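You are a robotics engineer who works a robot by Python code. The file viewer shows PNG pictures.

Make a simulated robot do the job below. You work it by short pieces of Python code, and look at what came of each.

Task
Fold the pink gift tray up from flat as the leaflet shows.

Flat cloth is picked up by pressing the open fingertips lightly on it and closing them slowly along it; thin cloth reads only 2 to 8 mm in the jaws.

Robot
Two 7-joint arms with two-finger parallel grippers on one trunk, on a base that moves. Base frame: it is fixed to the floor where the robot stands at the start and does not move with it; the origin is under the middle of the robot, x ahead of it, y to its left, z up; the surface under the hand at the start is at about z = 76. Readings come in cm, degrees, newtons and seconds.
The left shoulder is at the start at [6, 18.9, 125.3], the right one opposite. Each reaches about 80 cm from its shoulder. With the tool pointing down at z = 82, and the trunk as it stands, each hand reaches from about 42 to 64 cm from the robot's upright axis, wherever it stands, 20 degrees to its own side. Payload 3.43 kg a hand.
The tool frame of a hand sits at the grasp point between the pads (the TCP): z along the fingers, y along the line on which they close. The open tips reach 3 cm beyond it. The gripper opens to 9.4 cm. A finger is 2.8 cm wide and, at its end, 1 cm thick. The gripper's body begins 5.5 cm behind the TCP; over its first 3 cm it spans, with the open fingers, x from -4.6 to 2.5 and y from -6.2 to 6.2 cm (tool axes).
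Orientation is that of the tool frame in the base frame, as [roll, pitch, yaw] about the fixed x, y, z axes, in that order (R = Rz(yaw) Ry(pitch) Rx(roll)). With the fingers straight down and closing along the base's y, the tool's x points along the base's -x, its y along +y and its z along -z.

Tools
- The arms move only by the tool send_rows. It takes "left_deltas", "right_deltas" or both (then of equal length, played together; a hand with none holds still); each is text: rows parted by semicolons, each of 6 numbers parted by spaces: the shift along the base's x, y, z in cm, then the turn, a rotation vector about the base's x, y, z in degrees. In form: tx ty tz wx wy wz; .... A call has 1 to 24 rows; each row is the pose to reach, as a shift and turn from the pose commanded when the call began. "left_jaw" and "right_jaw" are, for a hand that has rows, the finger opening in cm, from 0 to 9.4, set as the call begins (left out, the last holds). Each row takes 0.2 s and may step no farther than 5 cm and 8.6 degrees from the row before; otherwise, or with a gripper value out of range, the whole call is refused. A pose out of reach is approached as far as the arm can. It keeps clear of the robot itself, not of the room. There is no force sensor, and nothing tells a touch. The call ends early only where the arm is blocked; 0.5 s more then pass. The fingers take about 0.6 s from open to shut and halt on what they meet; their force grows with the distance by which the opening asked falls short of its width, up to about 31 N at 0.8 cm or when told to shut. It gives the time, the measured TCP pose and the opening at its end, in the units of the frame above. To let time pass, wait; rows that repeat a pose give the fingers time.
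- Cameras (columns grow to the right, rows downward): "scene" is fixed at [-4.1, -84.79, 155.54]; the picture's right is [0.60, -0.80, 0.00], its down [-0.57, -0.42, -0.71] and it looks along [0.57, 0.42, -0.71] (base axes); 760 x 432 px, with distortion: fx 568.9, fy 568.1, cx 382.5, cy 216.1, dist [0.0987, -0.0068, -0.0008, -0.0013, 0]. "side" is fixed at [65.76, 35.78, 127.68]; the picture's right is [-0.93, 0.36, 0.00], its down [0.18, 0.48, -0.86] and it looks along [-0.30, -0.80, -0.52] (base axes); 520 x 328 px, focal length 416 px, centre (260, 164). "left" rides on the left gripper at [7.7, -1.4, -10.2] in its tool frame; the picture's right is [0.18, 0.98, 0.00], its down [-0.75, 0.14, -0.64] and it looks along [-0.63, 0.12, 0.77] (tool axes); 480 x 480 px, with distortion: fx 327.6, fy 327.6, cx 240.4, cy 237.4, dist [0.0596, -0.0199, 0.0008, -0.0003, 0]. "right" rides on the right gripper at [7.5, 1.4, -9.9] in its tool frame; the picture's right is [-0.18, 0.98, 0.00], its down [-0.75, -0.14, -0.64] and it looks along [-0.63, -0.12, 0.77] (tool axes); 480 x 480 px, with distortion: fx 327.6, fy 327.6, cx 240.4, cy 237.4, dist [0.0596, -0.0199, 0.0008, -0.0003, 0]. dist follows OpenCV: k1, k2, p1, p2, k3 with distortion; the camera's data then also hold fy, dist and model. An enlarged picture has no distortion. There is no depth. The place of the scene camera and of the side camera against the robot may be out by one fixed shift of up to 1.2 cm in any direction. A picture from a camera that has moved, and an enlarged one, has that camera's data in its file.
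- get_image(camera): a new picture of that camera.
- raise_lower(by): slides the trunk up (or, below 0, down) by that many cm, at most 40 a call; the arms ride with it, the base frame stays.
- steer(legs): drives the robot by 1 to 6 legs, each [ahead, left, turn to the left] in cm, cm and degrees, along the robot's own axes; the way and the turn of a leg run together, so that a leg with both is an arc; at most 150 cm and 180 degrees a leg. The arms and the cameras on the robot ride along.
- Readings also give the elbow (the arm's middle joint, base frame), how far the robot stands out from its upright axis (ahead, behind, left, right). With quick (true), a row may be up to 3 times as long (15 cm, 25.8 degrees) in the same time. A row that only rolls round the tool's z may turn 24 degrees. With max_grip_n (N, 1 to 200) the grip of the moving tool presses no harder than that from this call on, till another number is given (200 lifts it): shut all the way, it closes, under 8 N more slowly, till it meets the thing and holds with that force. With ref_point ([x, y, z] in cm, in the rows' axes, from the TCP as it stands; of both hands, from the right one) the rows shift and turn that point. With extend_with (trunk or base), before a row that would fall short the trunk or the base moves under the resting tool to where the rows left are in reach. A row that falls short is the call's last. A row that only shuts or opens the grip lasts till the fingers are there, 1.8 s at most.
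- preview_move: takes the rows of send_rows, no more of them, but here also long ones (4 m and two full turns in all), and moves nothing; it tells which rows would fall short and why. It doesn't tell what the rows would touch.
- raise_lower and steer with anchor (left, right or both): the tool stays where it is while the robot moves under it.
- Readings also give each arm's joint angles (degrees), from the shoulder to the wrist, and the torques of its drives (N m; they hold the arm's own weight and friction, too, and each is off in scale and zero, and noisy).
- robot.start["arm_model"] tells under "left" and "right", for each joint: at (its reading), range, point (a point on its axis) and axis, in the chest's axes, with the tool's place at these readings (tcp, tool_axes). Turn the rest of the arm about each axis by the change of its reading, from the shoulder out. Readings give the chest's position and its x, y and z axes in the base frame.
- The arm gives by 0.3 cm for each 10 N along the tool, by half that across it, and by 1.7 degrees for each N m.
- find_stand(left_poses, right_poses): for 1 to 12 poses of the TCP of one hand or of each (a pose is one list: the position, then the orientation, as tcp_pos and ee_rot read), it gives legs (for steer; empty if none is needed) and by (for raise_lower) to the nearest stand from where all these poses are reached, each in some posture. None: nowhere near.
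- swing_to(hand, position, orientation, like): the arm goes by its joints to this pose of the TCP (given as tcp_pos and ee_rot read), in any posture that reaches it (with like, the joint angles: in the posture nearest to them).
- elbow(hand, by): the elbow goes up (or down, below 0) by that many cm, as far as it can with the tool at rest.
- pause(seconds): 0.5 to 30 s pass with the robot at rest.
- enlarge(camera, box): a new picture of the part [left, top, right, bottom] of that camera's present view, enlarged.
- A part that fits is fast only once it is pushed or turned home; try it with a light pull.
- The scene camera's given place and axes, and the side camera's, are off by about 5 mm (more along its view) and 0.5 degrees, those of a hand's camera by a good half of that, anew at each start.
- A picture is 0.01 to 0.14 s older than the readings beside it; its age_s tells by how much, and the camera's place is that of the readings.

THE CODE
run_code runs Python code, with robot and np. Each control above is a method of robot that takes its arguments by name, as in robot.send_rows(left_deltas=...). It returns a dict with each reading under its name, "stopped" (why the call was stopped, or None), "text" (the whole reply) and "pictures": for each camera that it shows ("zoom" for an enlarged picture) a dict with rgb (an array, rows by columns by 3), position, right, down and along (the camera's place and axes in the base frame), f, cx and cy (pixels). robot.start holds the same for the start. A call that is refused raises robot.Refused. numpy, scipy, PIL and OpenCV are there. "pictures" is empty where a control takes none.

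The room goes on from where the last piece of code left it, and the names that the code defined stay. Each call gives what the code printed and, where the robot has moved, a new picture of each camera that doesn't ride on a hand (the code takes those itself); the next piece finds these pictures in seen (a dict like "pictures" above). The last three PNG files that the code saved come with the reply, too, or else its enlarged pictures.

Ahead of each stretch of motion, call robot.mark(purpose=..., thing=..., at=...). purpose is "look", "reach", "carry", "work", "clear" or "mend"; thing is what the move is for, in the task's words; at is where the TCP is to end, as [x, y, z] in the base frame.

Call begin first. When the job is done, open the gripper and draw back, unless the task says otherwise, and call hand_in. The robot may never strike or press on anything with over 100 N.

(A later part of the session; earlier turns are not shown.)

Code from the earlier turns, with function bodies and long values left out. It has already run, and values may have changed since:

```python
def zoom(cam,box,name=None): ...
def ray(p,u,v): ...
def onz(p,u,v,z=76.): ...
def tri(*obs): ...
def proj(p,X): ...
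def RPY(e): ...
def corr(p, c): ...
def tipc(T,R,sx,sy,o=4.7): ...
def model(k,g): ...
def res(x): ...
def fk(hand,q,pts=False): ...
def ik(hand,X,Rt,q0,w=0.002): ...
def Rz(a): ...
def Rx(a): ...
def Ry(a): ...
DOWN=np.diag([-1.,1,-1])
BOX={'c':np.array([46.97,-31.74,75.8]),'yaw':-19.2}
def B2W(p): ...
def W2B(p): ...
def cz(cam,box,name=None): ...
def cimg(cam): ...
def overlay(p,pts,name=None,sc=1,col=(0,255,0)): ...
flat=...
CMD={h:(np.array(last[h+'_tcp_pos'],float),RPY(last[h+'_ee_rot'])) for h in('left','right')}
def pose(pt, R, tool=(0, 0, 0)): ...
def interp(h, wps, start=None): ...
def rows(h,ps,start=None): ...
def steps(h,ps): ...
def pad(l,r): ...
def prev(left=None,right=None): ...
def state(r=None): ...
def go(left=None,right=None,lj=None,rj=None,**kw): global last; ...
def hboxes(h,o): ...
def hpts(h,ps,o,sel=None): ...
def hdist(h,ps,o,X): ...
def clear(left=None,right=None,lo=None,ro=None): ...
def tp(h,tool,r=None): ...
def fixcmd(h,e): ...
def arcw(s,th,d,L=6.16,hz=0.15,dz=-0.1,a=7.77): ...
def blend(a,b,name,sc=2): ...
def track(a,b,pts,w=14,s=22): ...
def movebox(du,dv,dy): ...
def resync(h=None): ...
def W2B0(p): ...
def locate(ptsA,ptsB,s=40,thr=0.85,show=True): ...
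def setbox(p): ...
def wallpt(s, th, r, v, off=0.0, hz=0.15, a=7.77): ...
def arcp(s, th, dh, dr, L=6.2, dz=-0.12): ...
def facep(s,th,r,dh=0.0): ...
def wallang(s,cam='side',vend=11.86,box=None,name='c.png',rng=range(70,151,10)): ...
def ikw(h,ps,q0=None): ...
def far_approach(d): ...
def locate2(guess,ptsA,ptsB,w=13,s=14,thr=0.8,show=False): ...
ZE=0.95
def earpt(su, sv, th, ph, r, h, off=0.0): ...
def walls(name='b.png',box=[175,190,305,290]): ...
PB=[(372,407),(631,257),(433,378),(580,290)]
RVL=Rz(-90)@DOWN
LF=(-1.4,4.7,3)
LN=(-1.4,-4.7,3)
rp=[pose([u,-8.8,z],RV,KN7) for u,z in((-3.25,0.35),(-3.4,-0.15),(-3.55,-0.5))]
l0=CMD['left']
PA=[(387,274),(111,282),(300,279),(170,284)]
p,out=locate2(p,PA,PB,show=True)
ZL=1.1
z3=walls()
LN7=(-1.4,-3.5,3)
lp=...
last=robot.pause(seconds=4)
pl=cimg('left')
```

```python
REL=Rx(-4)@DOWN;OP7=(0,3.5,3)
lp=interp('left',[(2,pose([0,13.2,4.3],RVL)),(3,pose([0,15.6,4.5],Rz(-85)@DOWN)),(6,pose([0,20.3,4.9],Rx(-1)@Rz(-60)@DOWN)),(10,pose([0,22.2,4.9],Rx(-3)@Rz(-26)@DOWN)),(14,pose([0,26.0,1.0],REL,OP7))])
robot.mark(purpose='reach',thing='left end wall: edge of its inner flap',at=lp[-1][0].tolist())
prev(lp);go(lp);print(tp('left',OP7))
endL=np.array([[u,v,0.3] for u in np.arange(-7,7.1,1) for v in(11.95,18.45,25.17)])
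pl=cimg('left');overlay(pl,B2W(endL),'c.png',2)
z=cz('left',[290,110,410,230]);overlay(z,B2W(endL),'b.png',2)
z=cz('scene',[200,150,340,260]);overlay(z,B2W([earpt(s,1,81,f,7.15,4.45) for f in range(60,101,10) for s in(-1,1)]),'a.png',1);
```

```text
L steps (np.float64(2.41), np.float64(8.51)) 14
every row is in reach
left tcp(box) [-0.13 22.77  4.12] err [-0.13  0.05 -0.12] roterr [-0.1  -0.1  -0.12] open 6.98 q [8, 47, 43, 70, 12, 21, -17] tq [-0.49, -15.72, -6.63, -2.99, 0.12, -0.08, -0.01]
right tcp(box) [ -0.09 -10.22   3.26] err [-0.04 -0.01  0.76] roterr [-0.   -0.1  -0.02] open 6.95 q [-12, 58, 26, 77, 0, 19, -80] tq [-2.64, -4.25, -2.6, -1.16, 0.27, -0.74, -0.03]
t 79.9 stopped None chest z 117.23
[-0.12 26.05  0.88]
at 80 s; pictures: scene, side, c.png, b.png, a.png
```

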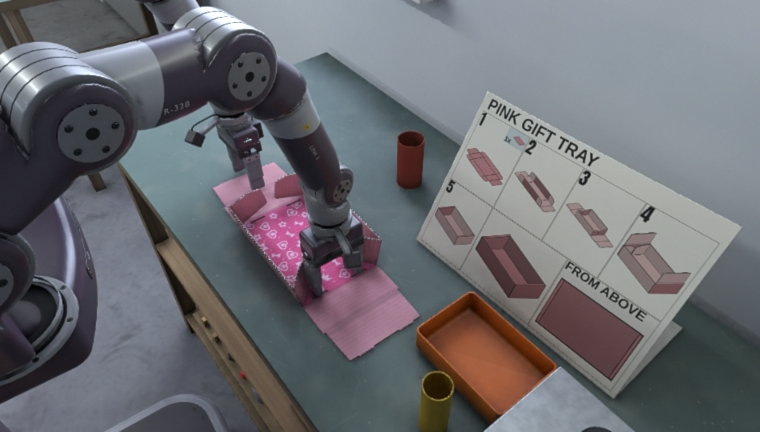

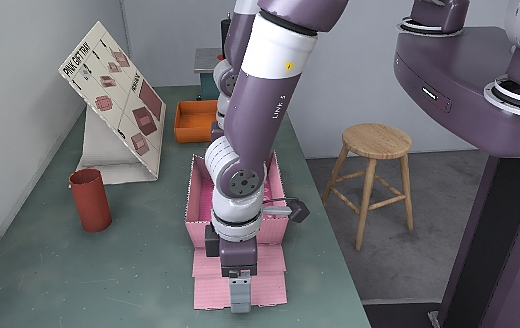

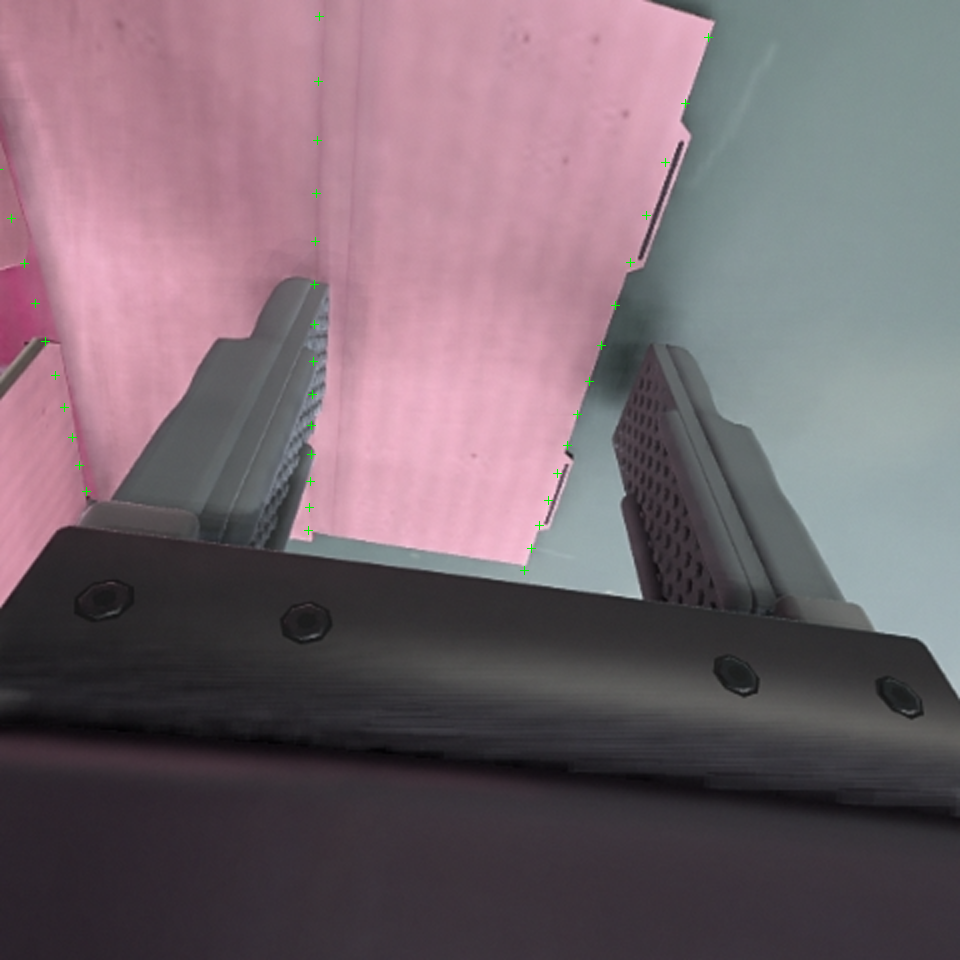

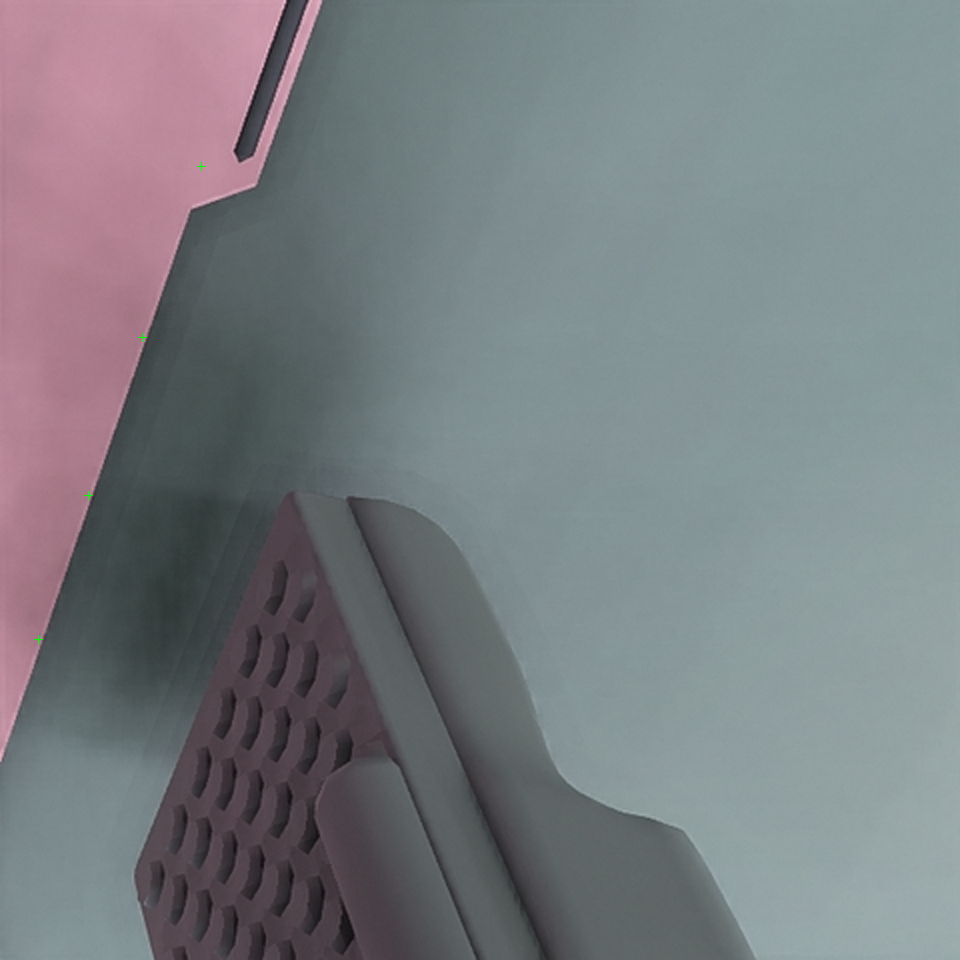

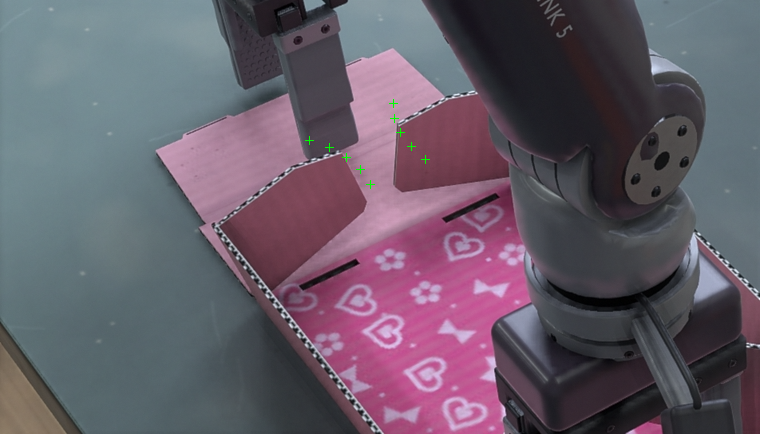

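```python
lp=[pose([0.1,v,z],REL,OP7) for v,z in((25.65,0.55),(25.35,0.12))]
robot.mark(purpose='reach',thing='left end wall: edge of its inner flap',at=lp[-1][0].tolist())
go(lp);print(tp('left',OP7),tp('left',(0,-3.5,3)))
z=cz('left',[290,110,410,230]);overlay(z,B2W(endL),'b.png',2)
z=cz('side',[210,285,270,323],'a.png')
```

```text
left tcp(box) [-0.07 22.03  3.29] err [-0.17 -0.04 -0.07] roterr [-0.1  -0.1  -0.22] open 6.98 q [7, 48, 43, 69, 12, 20, -16] tq [-0.23, -15.71, -6.56, -2.44, 0.06, -0.08, -0.04]
right tcp(box) [ -0.09 -10.22   3.26] err [-0.04 -0.01  0.76] roterr [-0.   -0.1  -0.02] open 6.95 q [-12, 58, 26, 77, 0, 19, -80] tq [-2.39, -3.9, -2.83, -1.17, 0.28, -0.71, -0.07]
t 80.5 stopped None chest z 117.23
[-0.06 25.3   0.05] [-0.08 18.32  0.55]
at 81 s; pictures: scene, side, b.png, a.png
```

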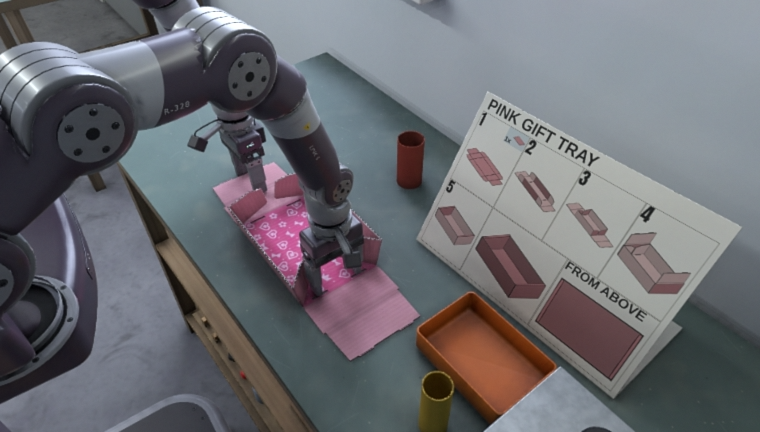

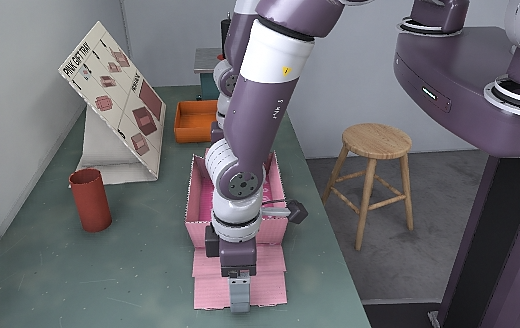

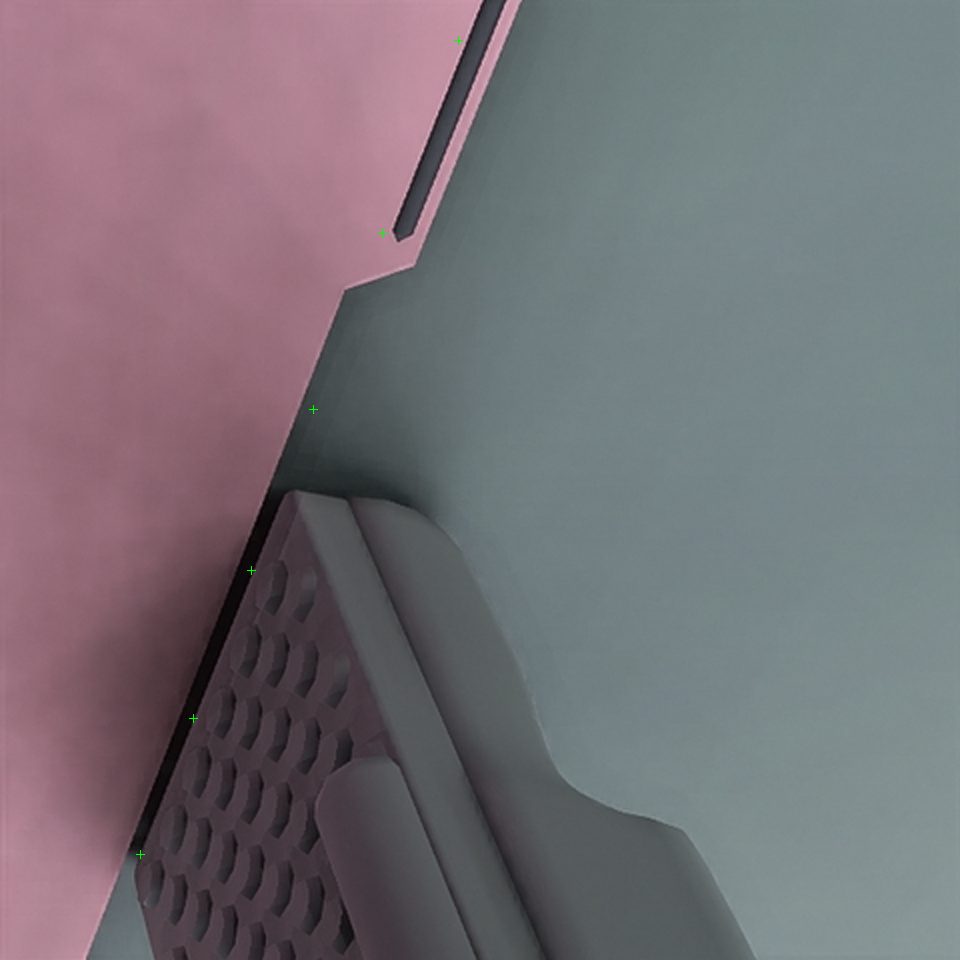

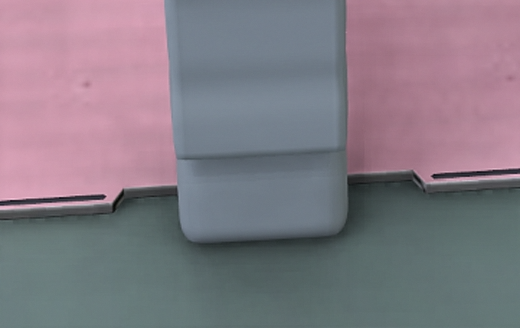

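```python
robot.mark(purpose='work',thing='left inner flap: bring the pad onto its edge',at=CMD['left'][0].tolist())
go([CMD['left']],lj=0.0,max_grip_n=2)
o=last['left_opening'];print(tp('left',(0,o/2,3)))
z=cz('left',[290,110,410,230]);overlay(z,B2W(endL),'b.png',2)
pl=cimg('left');overlay(pl,B2W(endL),'c.png',2);
```

```text
left tcp(box) [-0.06 22.11  3.33] err [-0.16  0.05 -0.03] roterr [ 0.1  -0.3  -0.22] open 6.52 q [6, 48, 43, 70, 11, 20, -15] tq [-2.17, -14.69, -6.08, -2.47, 0.42, 0.36, -0.03]
right tcp(box) [ -0.08 -10.21   3.26] err [-0.03 -0.    0.76] roterr [-0.   -0.1  -0.02] open 6.95 q [-12, 58, 26, 77, 0, 19, -80] tq [-3.04, -4.58, -2.68, -1.0, 0.41, -0.81, -0.07]
t 85.7 stopped None chest z 117.27
[-0.03 25.16  0.12]
at 87 s; pictures: scene, side, b.png, c.png
```

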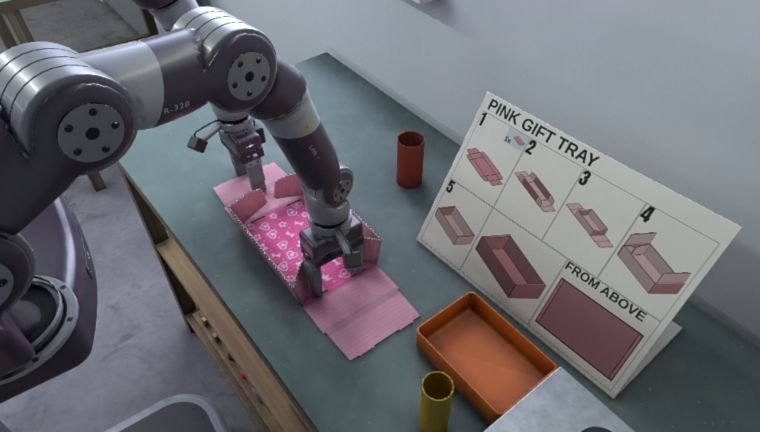

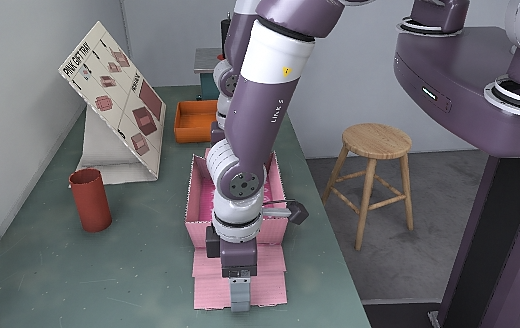

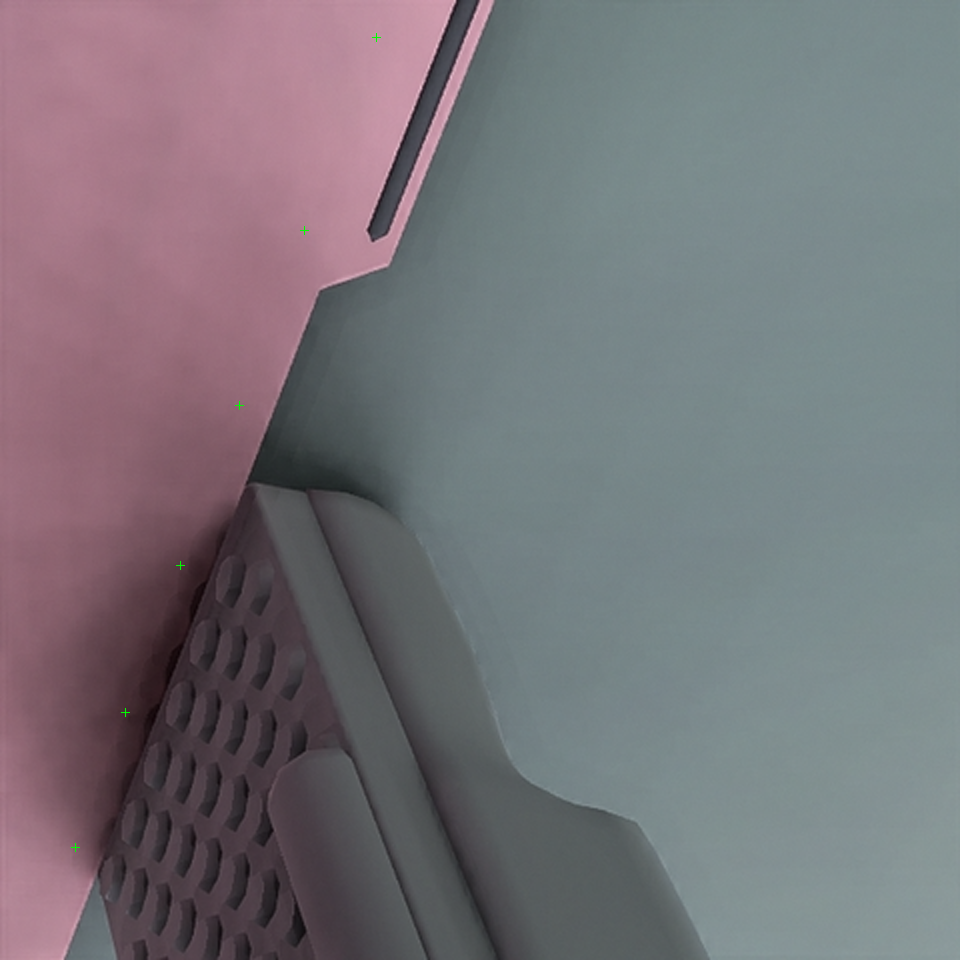

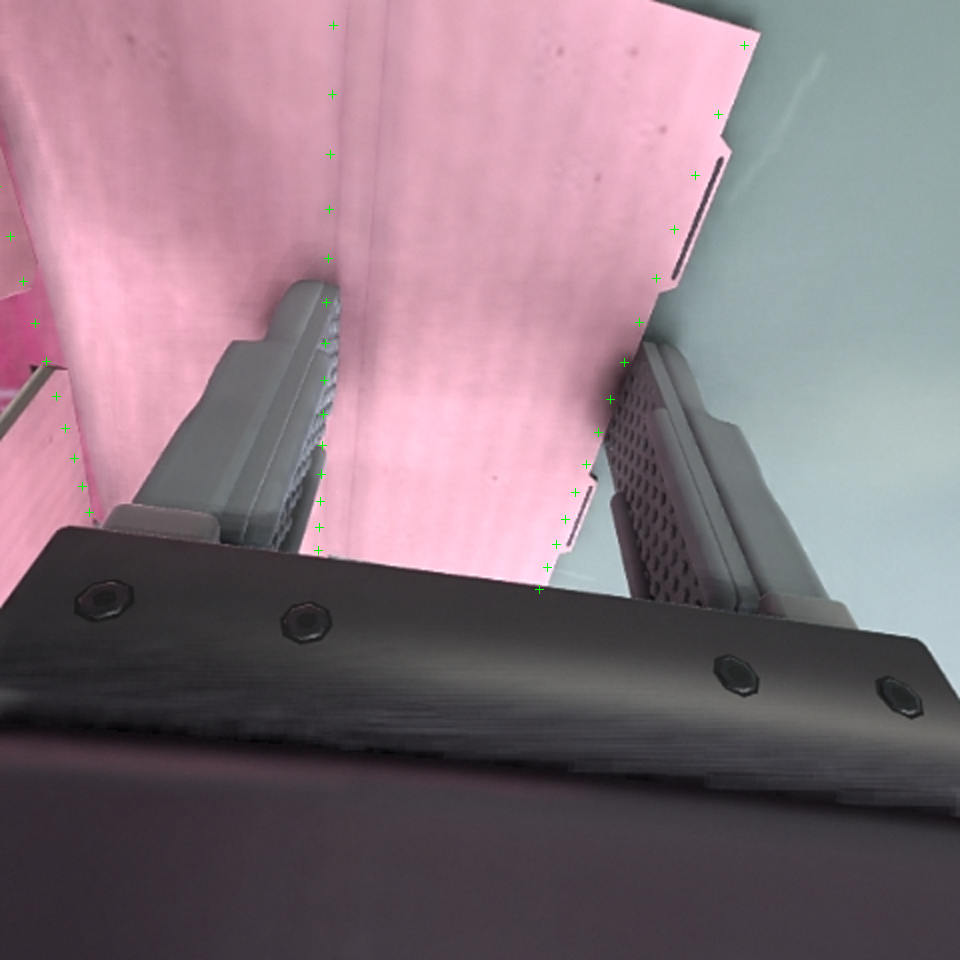

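```python
c0=CMD['left'];Vw=Rz(BOX['yaw'])@[0,1,0];Uw=Rz(BOX['yaw'])@[1,0,0];Zw=np.array([0,0,1.])
def flaparc(c0,s,t,d): return (c0[0]+s*Vw*(6.27*(np.cos(np.radians(t))-1)-d)+Zw*6.27*np.sin(np.radians(t)),c0[1])
lp=[flaparc(c0,1,t,d) for t,d in((3,.03),(9,.08),(17,.1),(26,.1),(35,.1))]
robot.mark(purpose='work',thing='left end: lift the inner flap by its edge',at=lp[-1][0].tolist())
go(lp);o=last['left_opening'];print(tp('left',(0,o/2,3)))
pl=cimg('left');overlay(pl,B2W(endL),'c.png',2)
z=cz('scene',[200,140,340,250],'a.png');z=cz('side',[175,230,305,320],'b.png')
```

```text
left tcp(box) [-0.06 20.86  6.87] err [-0.16  0.02 -0.08] roterr [-0.1  -0.1  -0.22] open 4.5 q [5, 42, 43, 74, 10, 22, -13] tq [0.45, -14.81, -7.48, -3.03, 0.08, 0.07, -0.05]
right tcp(box) [ -0.08 -10.21   3.26] err [-0.03 -0.    0.76] roterr [-0.   -0.1  -0.12] open 6.95 q [-12, 58, 26, 77, 0, 19, -80] tq [-2.32, -4.36, -2.56, -0.85, 0.24, -0.76, -0.11]
t 89.0 stopped None chest z 117.27
[-0.05 22.89  3.72]
at 91 s; pictures: scene, side, c.png, a.png, b.png
```

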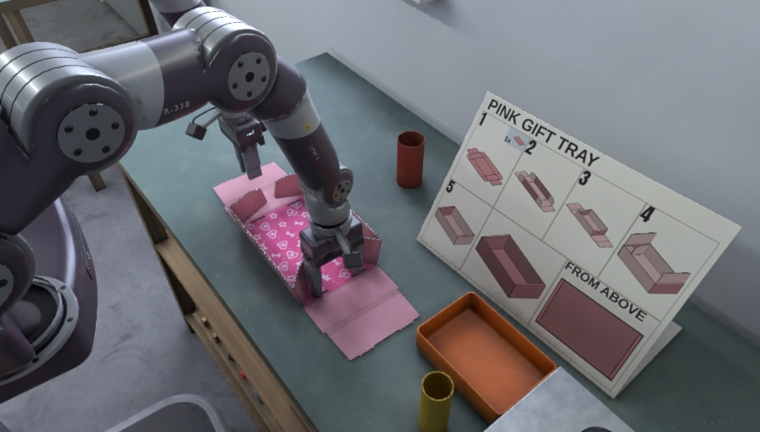

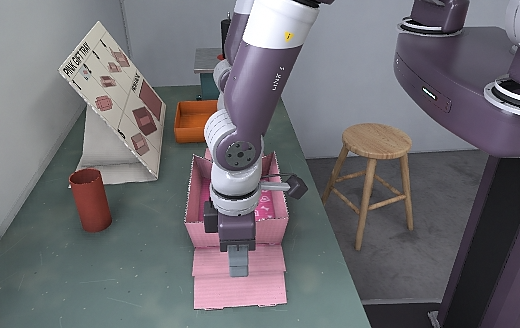

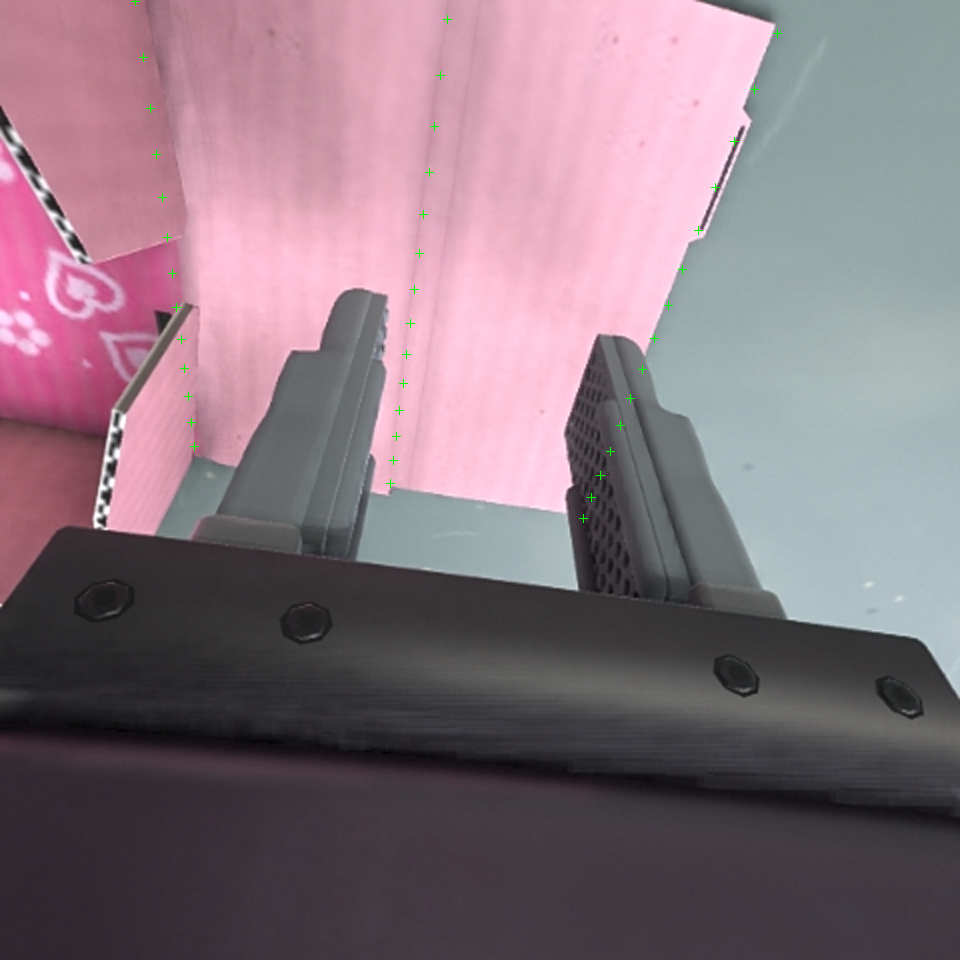

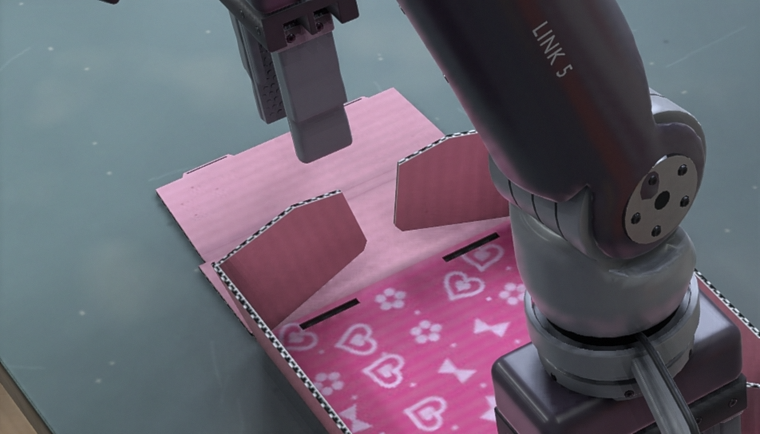

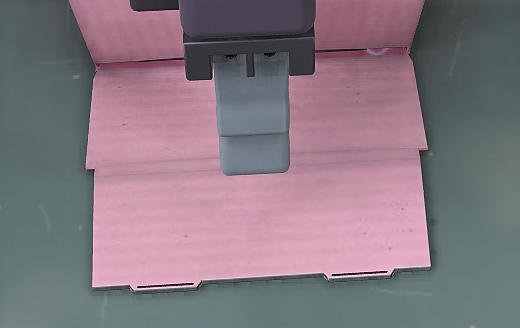

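```python
REL=Rx(-3.5)@DOWN
lp=[pose([0.1,v,z],REL,OP7) for v,z in((24.8,3.3),(25.6,2.0),(25.75,0.7),(25.65,-0.05),(25.3,-0.2),(24.88,-0.2))]
robot.mark(purpose='mend',thing='left inner flap: take its edge again, lower, after it slipped off',at=lp[-1][0].tolist())
go(lp,lj=7.0,max_grip_n=200);o=last['left_opening'];print(tp('left',(0,o/2,3)),tp('left',(0,-o/2,3)))
z=cz('left',[290,110,410,230]);overlay(z,B2W(endL),'b.png',2)
z=cz('side',[175,230,305,320],'a.png')
```

```text
left tcp(box) [-0.11 21.88  3.18] err [-0.21  0.31  0.17] roterr [ 0.8  -0.1   0.08] open 7.12 q [6, 49, 42, 70, 8, 19, -11] tq [-3.05, -12.02, -6.29, -2.94, 0.67, 0.06, -0.01]
right tcp(box) [ -0.11 -10.24   3.19] err [-0.05 -0.03  0.69] roterr [-0.   -0.1  -0.12] open 6.95 q [-12, 58, 26, 77, 0, 19, -80] tq [-3.21, -4.69, -2.21, -0.15, 0.36, -0.55, -0.05]
t 92.4 stopped None chest z 117.28
[-0.11 25.29  0.02] [-0.1  18.18  0.35]
at 92 s; pictures: scene, side, b.png, a.png
```

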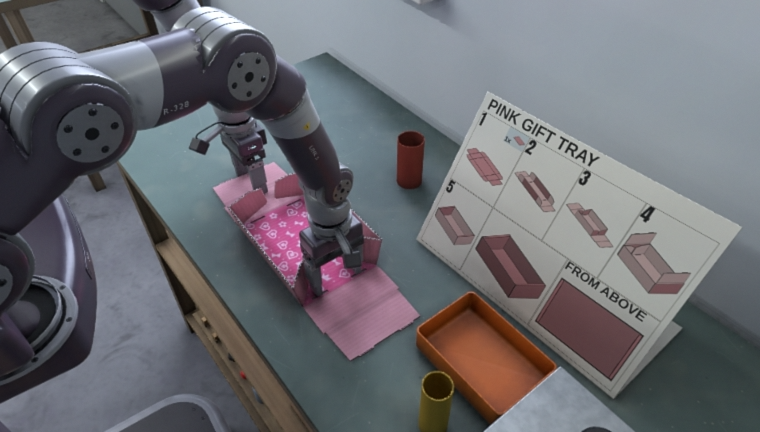

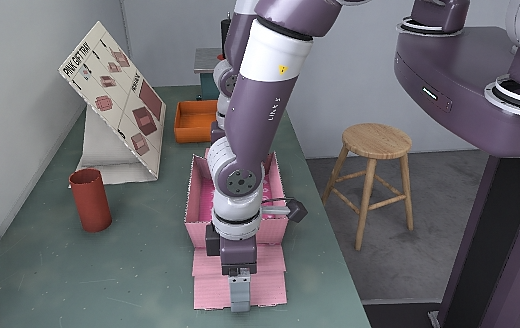

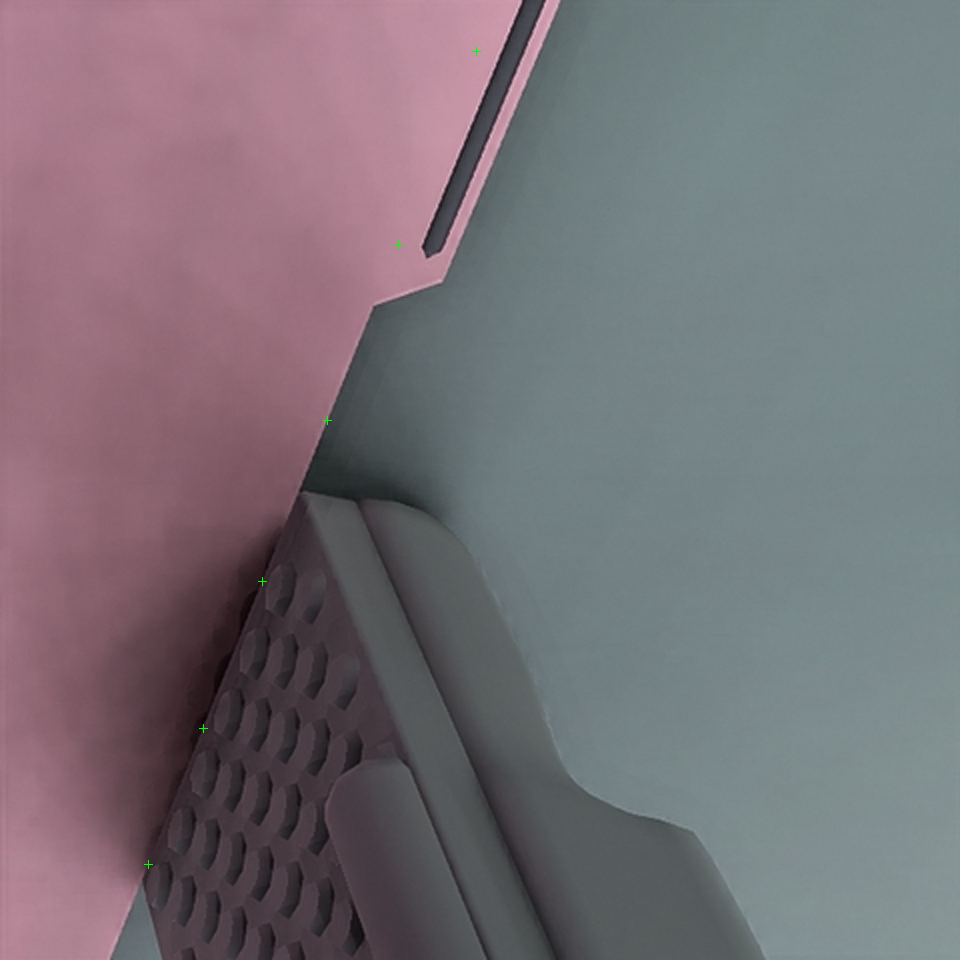

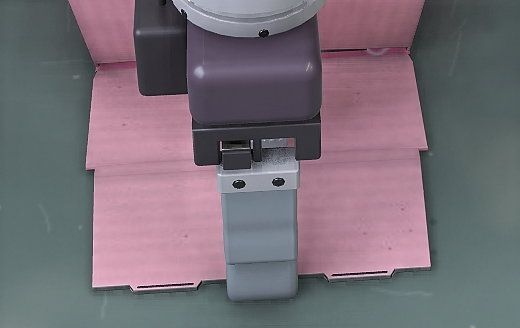

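```python
c0=pose([0.1,24.62,-0.2],REL,OP7)
lp=[c0,c0]+[flaparc(c0,1,t,d) for t,d in((3.5,0),(10,0),(18,0),(26,0),(34,0))]
robot.mark(purpose='work',thing='left end: lift the inner flap by its edge',at=lp[-1][0].tolist())
go(lp);o=last['left_opening'];print(tp('left',(0,o/2,3)))
pl=cimg('left');overlay(pl,B2W(endL),'c.png',2)
z=cz('scene',[200,140,340,250],'a.png');z=cz('side',[175,230,305,320],'b.png')
```

```text
left tcp(box) [ 0.01 20.67  6.6 ] err [-0.09  0.43  0.09] roterr [ 1.   -0.2   0.08] open 7.2 q [4, 42, 42, 74, 7, 21, -8] tq [-6.25, -12.9, -7.14, -3.57, 1.22, -0.17, -0.05]
right tcp(box) [ -0.11 -10.24   3.19] err [-0.05 -0.03  0.69] roterr [-0.1  -0.1  -0.12] open 6.95 q [-12, 58, 26, 77, 0, 19, -80] tq [-3.97, -4.42, -2.23, -0.14, 0.57, -0.52, -0.12]
t 94.2 stopped None chest z 117.29
[ 0.01 24.14  3.45]
at 94 s; pictures: scene, side, c.png, a.png, b.png
```

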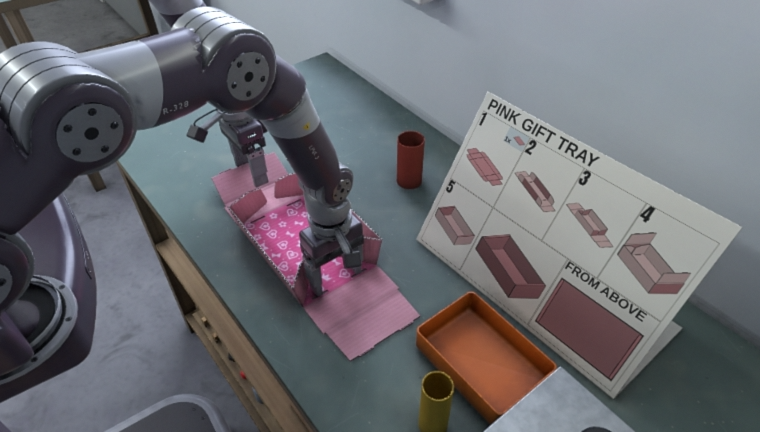

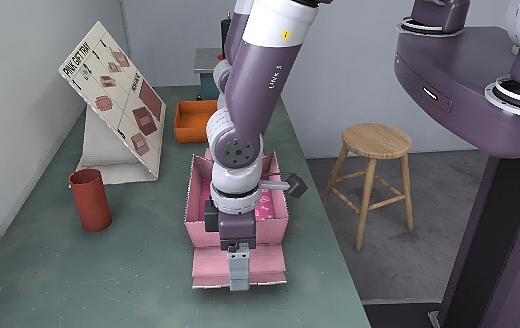

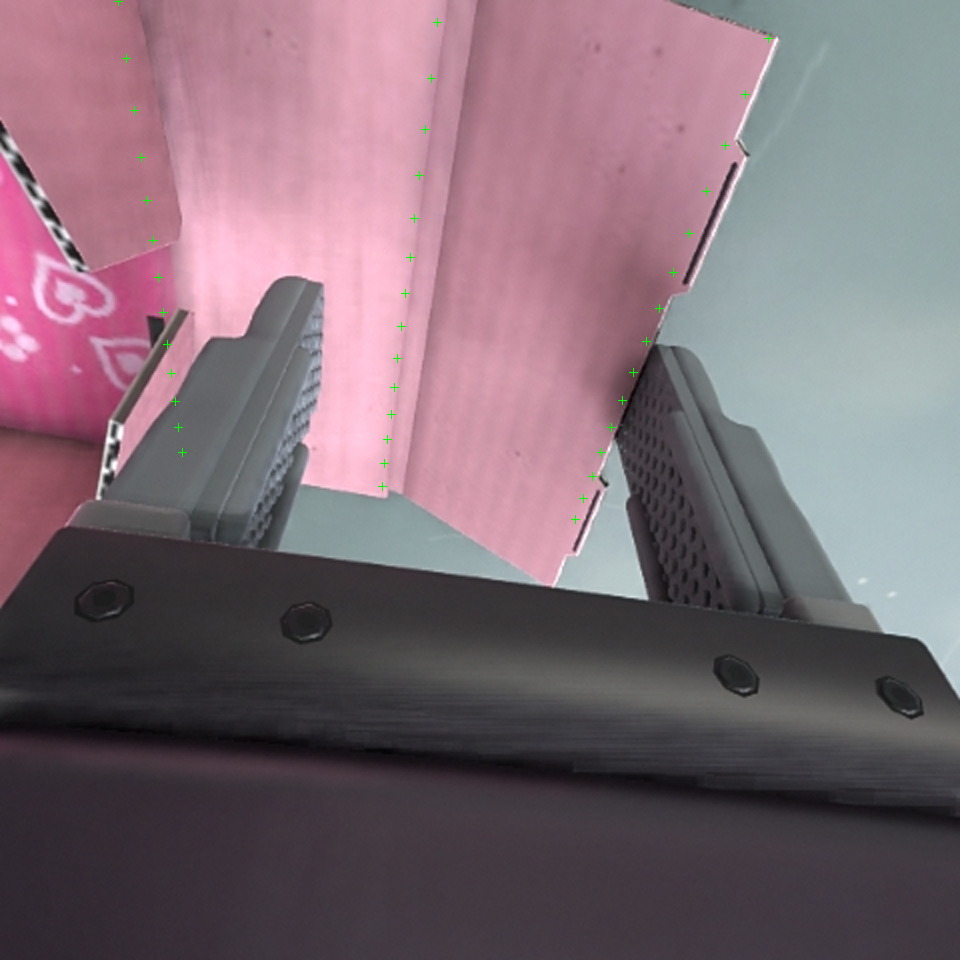

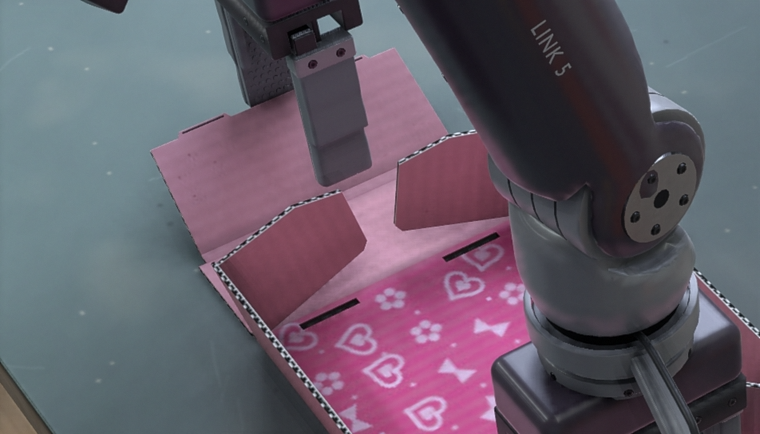

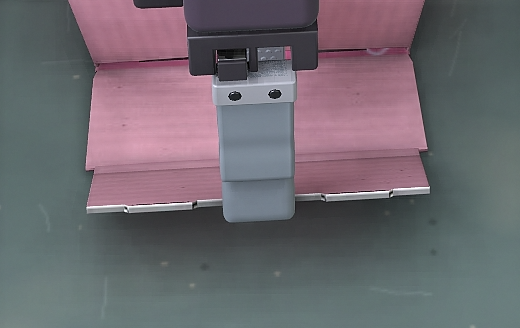

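```python
def fl(s,t,r,R,tool,u=0.1,hv=19.1): return pose([u,s*(hv+r*np.cos(np.radians(t))),0.15+r*np.sin(np.radians(t))],R,tool)
lp=[fl(1,t,r,Rx(-k)@DOWN,OP7) for t,r,k in((44,5.5,5),(53,5.45,7),(61,5.3,9))]
robot.mark(purpose='work',thing='left end: raise the inner flap',at=lp[-1][0].tolist())
go(lp);o=last['left_opening'];print(tp('left',(0,o/2,3)))
pl=cimg('left');overlay(pl,B2W(endL),'c.png',2)
z=cz('left',[280,120,400,240],'a.png');z=cz('scene',[200,140,340,250],'b.png')
```

```text
left tcp(box) [-0.08 19.19  8.74] err [-0.18  0.51  0.44] roterr [ 1.6  -0.1  -0.02] open 7.14 q [4, 39, 43, 75, 18, 24, -19] tq [-4.85, -9.58, -4.74, -2.89, 1.15, -0.05, -0.06]
right tcp(box) [ -0.11 -10.24   3.19] err [-0.05 -0.03  0.69] roterr [-0.1  -0.1  -0.12] open 6.95 q [-12, 58, 26, 77, 0, 19, -80] tq [-3.62, -4.77, -1.76, 0.54, 0.47, -0.21, -0.15]
t 95.3 stopped None chest z 117.29
[-0.07 22.34  5.31]
at 95 s; pictures: scene, side, c.png, a.png, b.png
```

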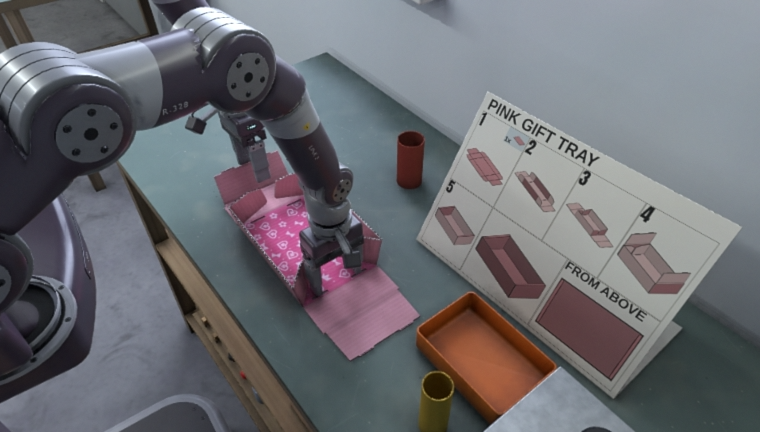

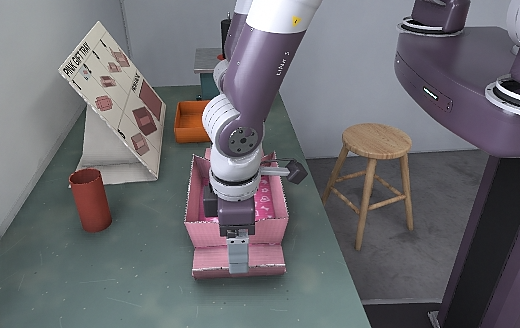

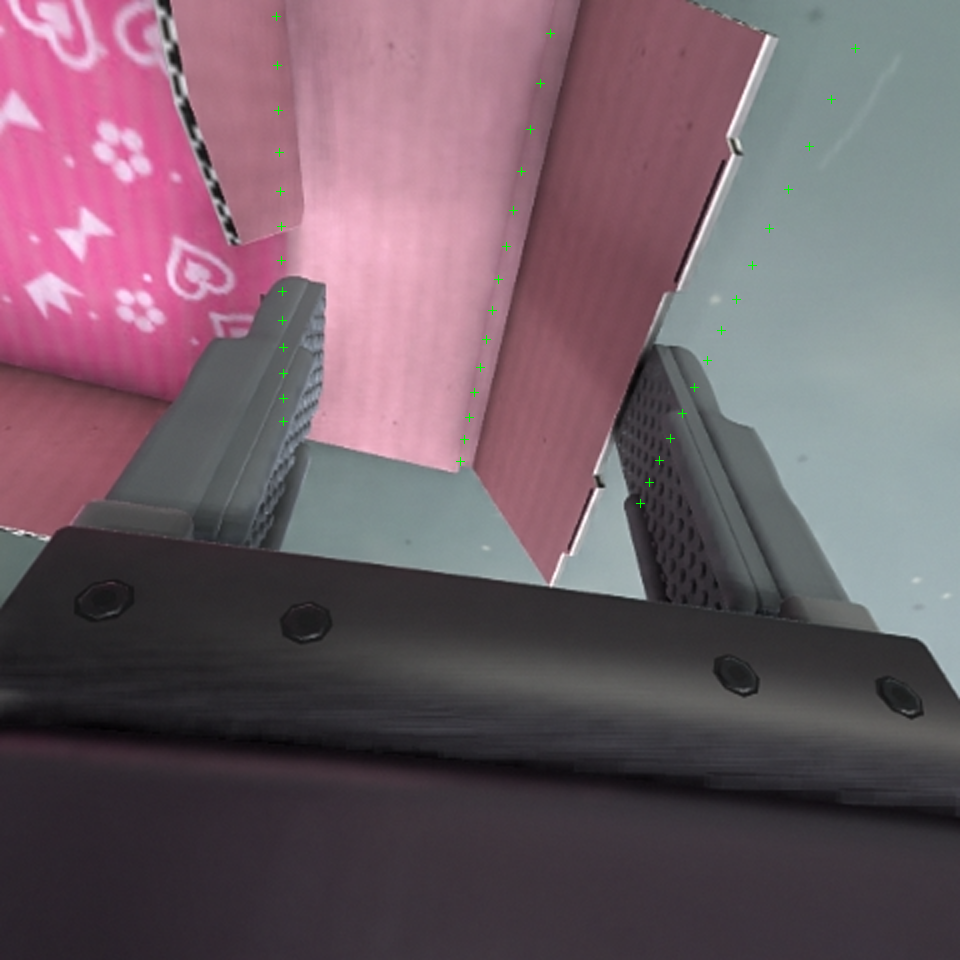

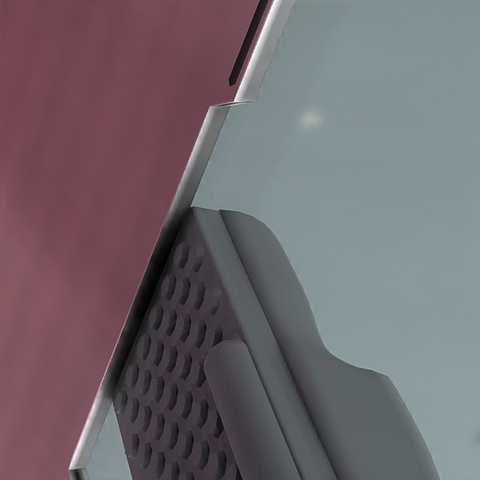

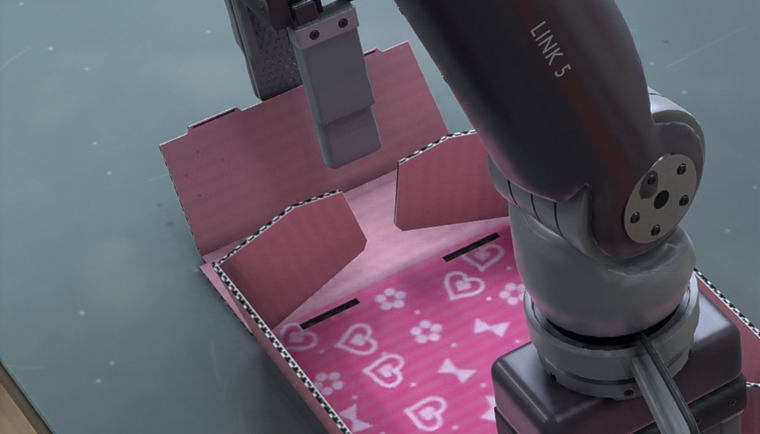

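```python
lp=[fl(1,t,r,Rx(-k)@DOWN,OP7) for t,r,k in((71,5.35,10),(80,5.35,11),(88,5.3,12))]
robot.mark(purpose='work',thing='left end: raise the inner flap',at=lp[-1][0].tolist())
go(lp);o=last['left_opening'];print(tp('left',(0,o/2,3)))
pl=cimg('left');overlay(pl,B2W(endL),'c.png',2)
z=cz('left',[280,120,400,240],'a.png');z=cz('scene',[200,140,340,250],'b.png')
```

```text
left tcp(box) [-0.07 16.85  9.7 ] err [-0.17  0.37  0.59] roterr [1.2  0.   0.18] open 6.98 q [2, 37, 44, 75, 25, 27, -23] tq [-2.13, -7.06, -3.81, -3.4, 0.39, -0.89, -0.09]
right tcp(box) [ -0.11 -10.25   3.19] err [-0.06 -0.04  0.69] roterr [ 0.1  -0.1  -0.12] open 6.95 q [-12, 58, 26, 77, 0, 19, -80] tq [-2.22, -4.66, -1.34, 1.01, 0.26, -0.11, -0.12]
t 96.4 stopped None chest z 117.26
[-0.08 19.72  6.1 ]
at 97 s; pictures: scene, side, c.png, a.png, b.png
```

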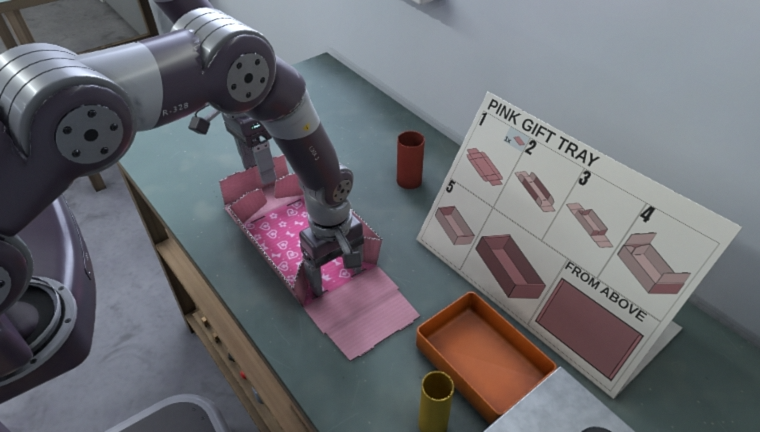

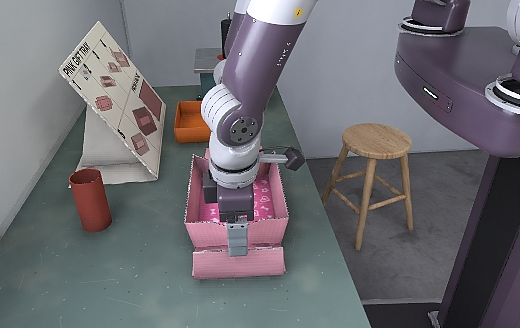

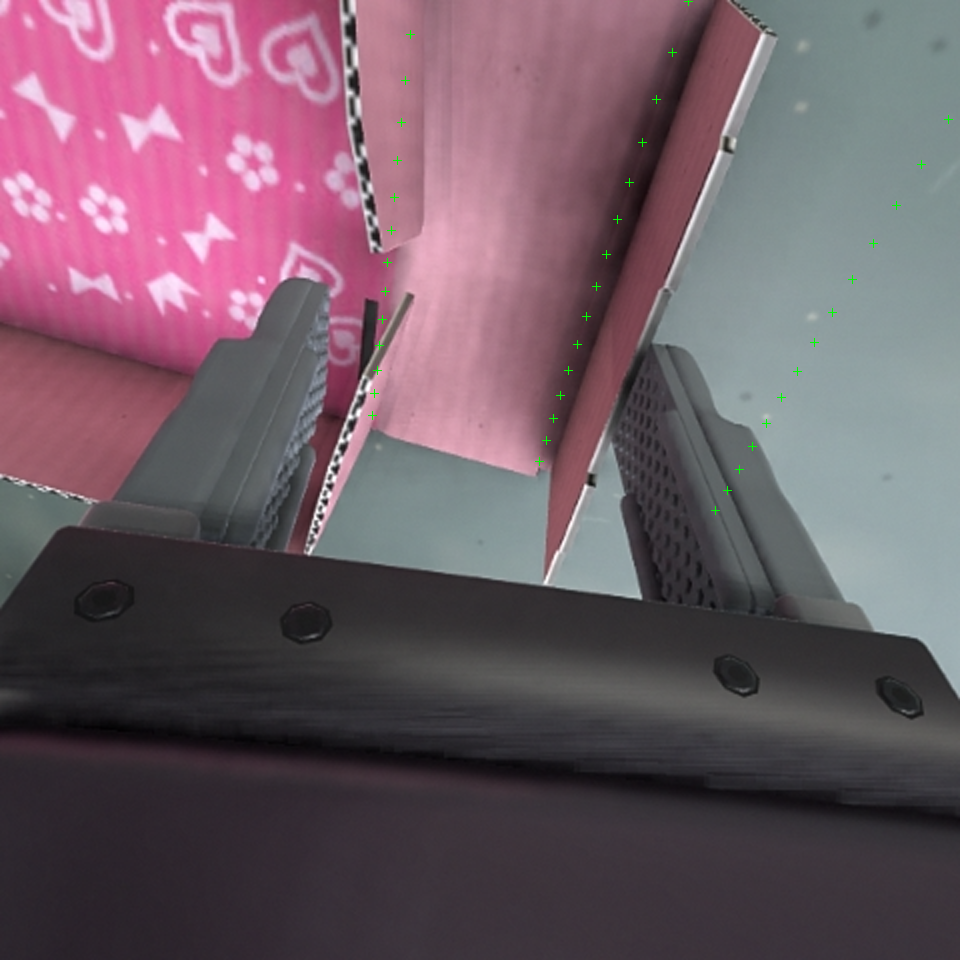

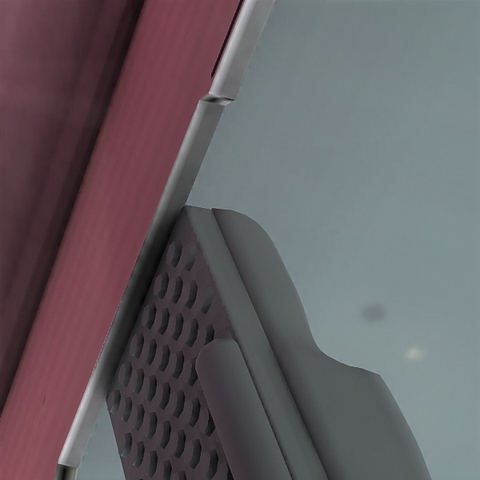

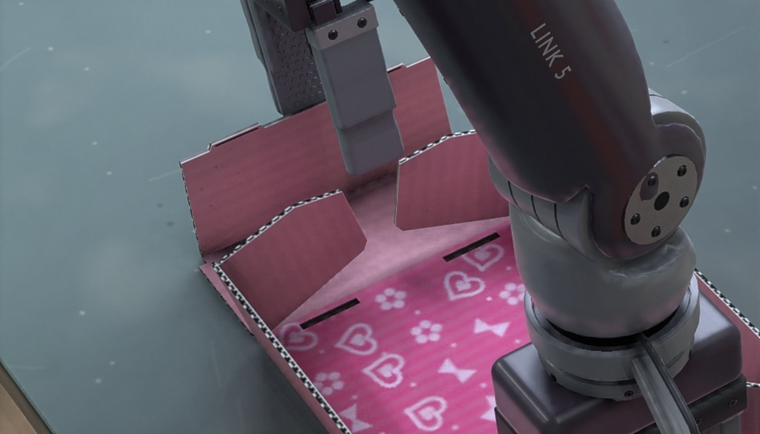

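```python
lp=[fl(1,t,r,Rx(-k)@DOWN,OP7) for t,r,k in((97,5.25,13),(105,5.2,14),(110,5.2,14))]
robot.mark(purpose='work',thing='left end: raise the inner flap',at=lp[-1][0].tolist())
go(lp);o=last['left_opening'];print(tp('left',(0,o/2,3)))
pl=cimg('left');overlay(pl,B2W(endL),'c.png',2)
z=cz('left',[280,120,400,240],'a.png');z=cz('scene',[200,140,340,250],'b.png')
```

```text
left tcp(box) [-0.16 14.53  9.43] err [-0.26 -0.12  0.64] roterr [ 1.2  -0.1  -0.12] open 6.78 q [1, 37, 45, 74, 30, 27, -25] tq [2.97, -5.91, -1.94, -1.9, -0.66, -1.44, -0.22]
right tcp(box) [ -0.11 -10.26   3.19] err [-0.06 -0.05  0.69] roterr [-0.   -0.3  -0.22] open 6.95 q [-12, 58, 26, 77, 0, 19, -80] tq [-1.06, -4.04, -1.49, 0.57, 0.03, 0.01, -0.11]
t 97.5 stopped None chest z 117.3
[-0.15 17.17  5.75]
at 97 s; pictures: scene, side, c.png, a.png, b.png
```

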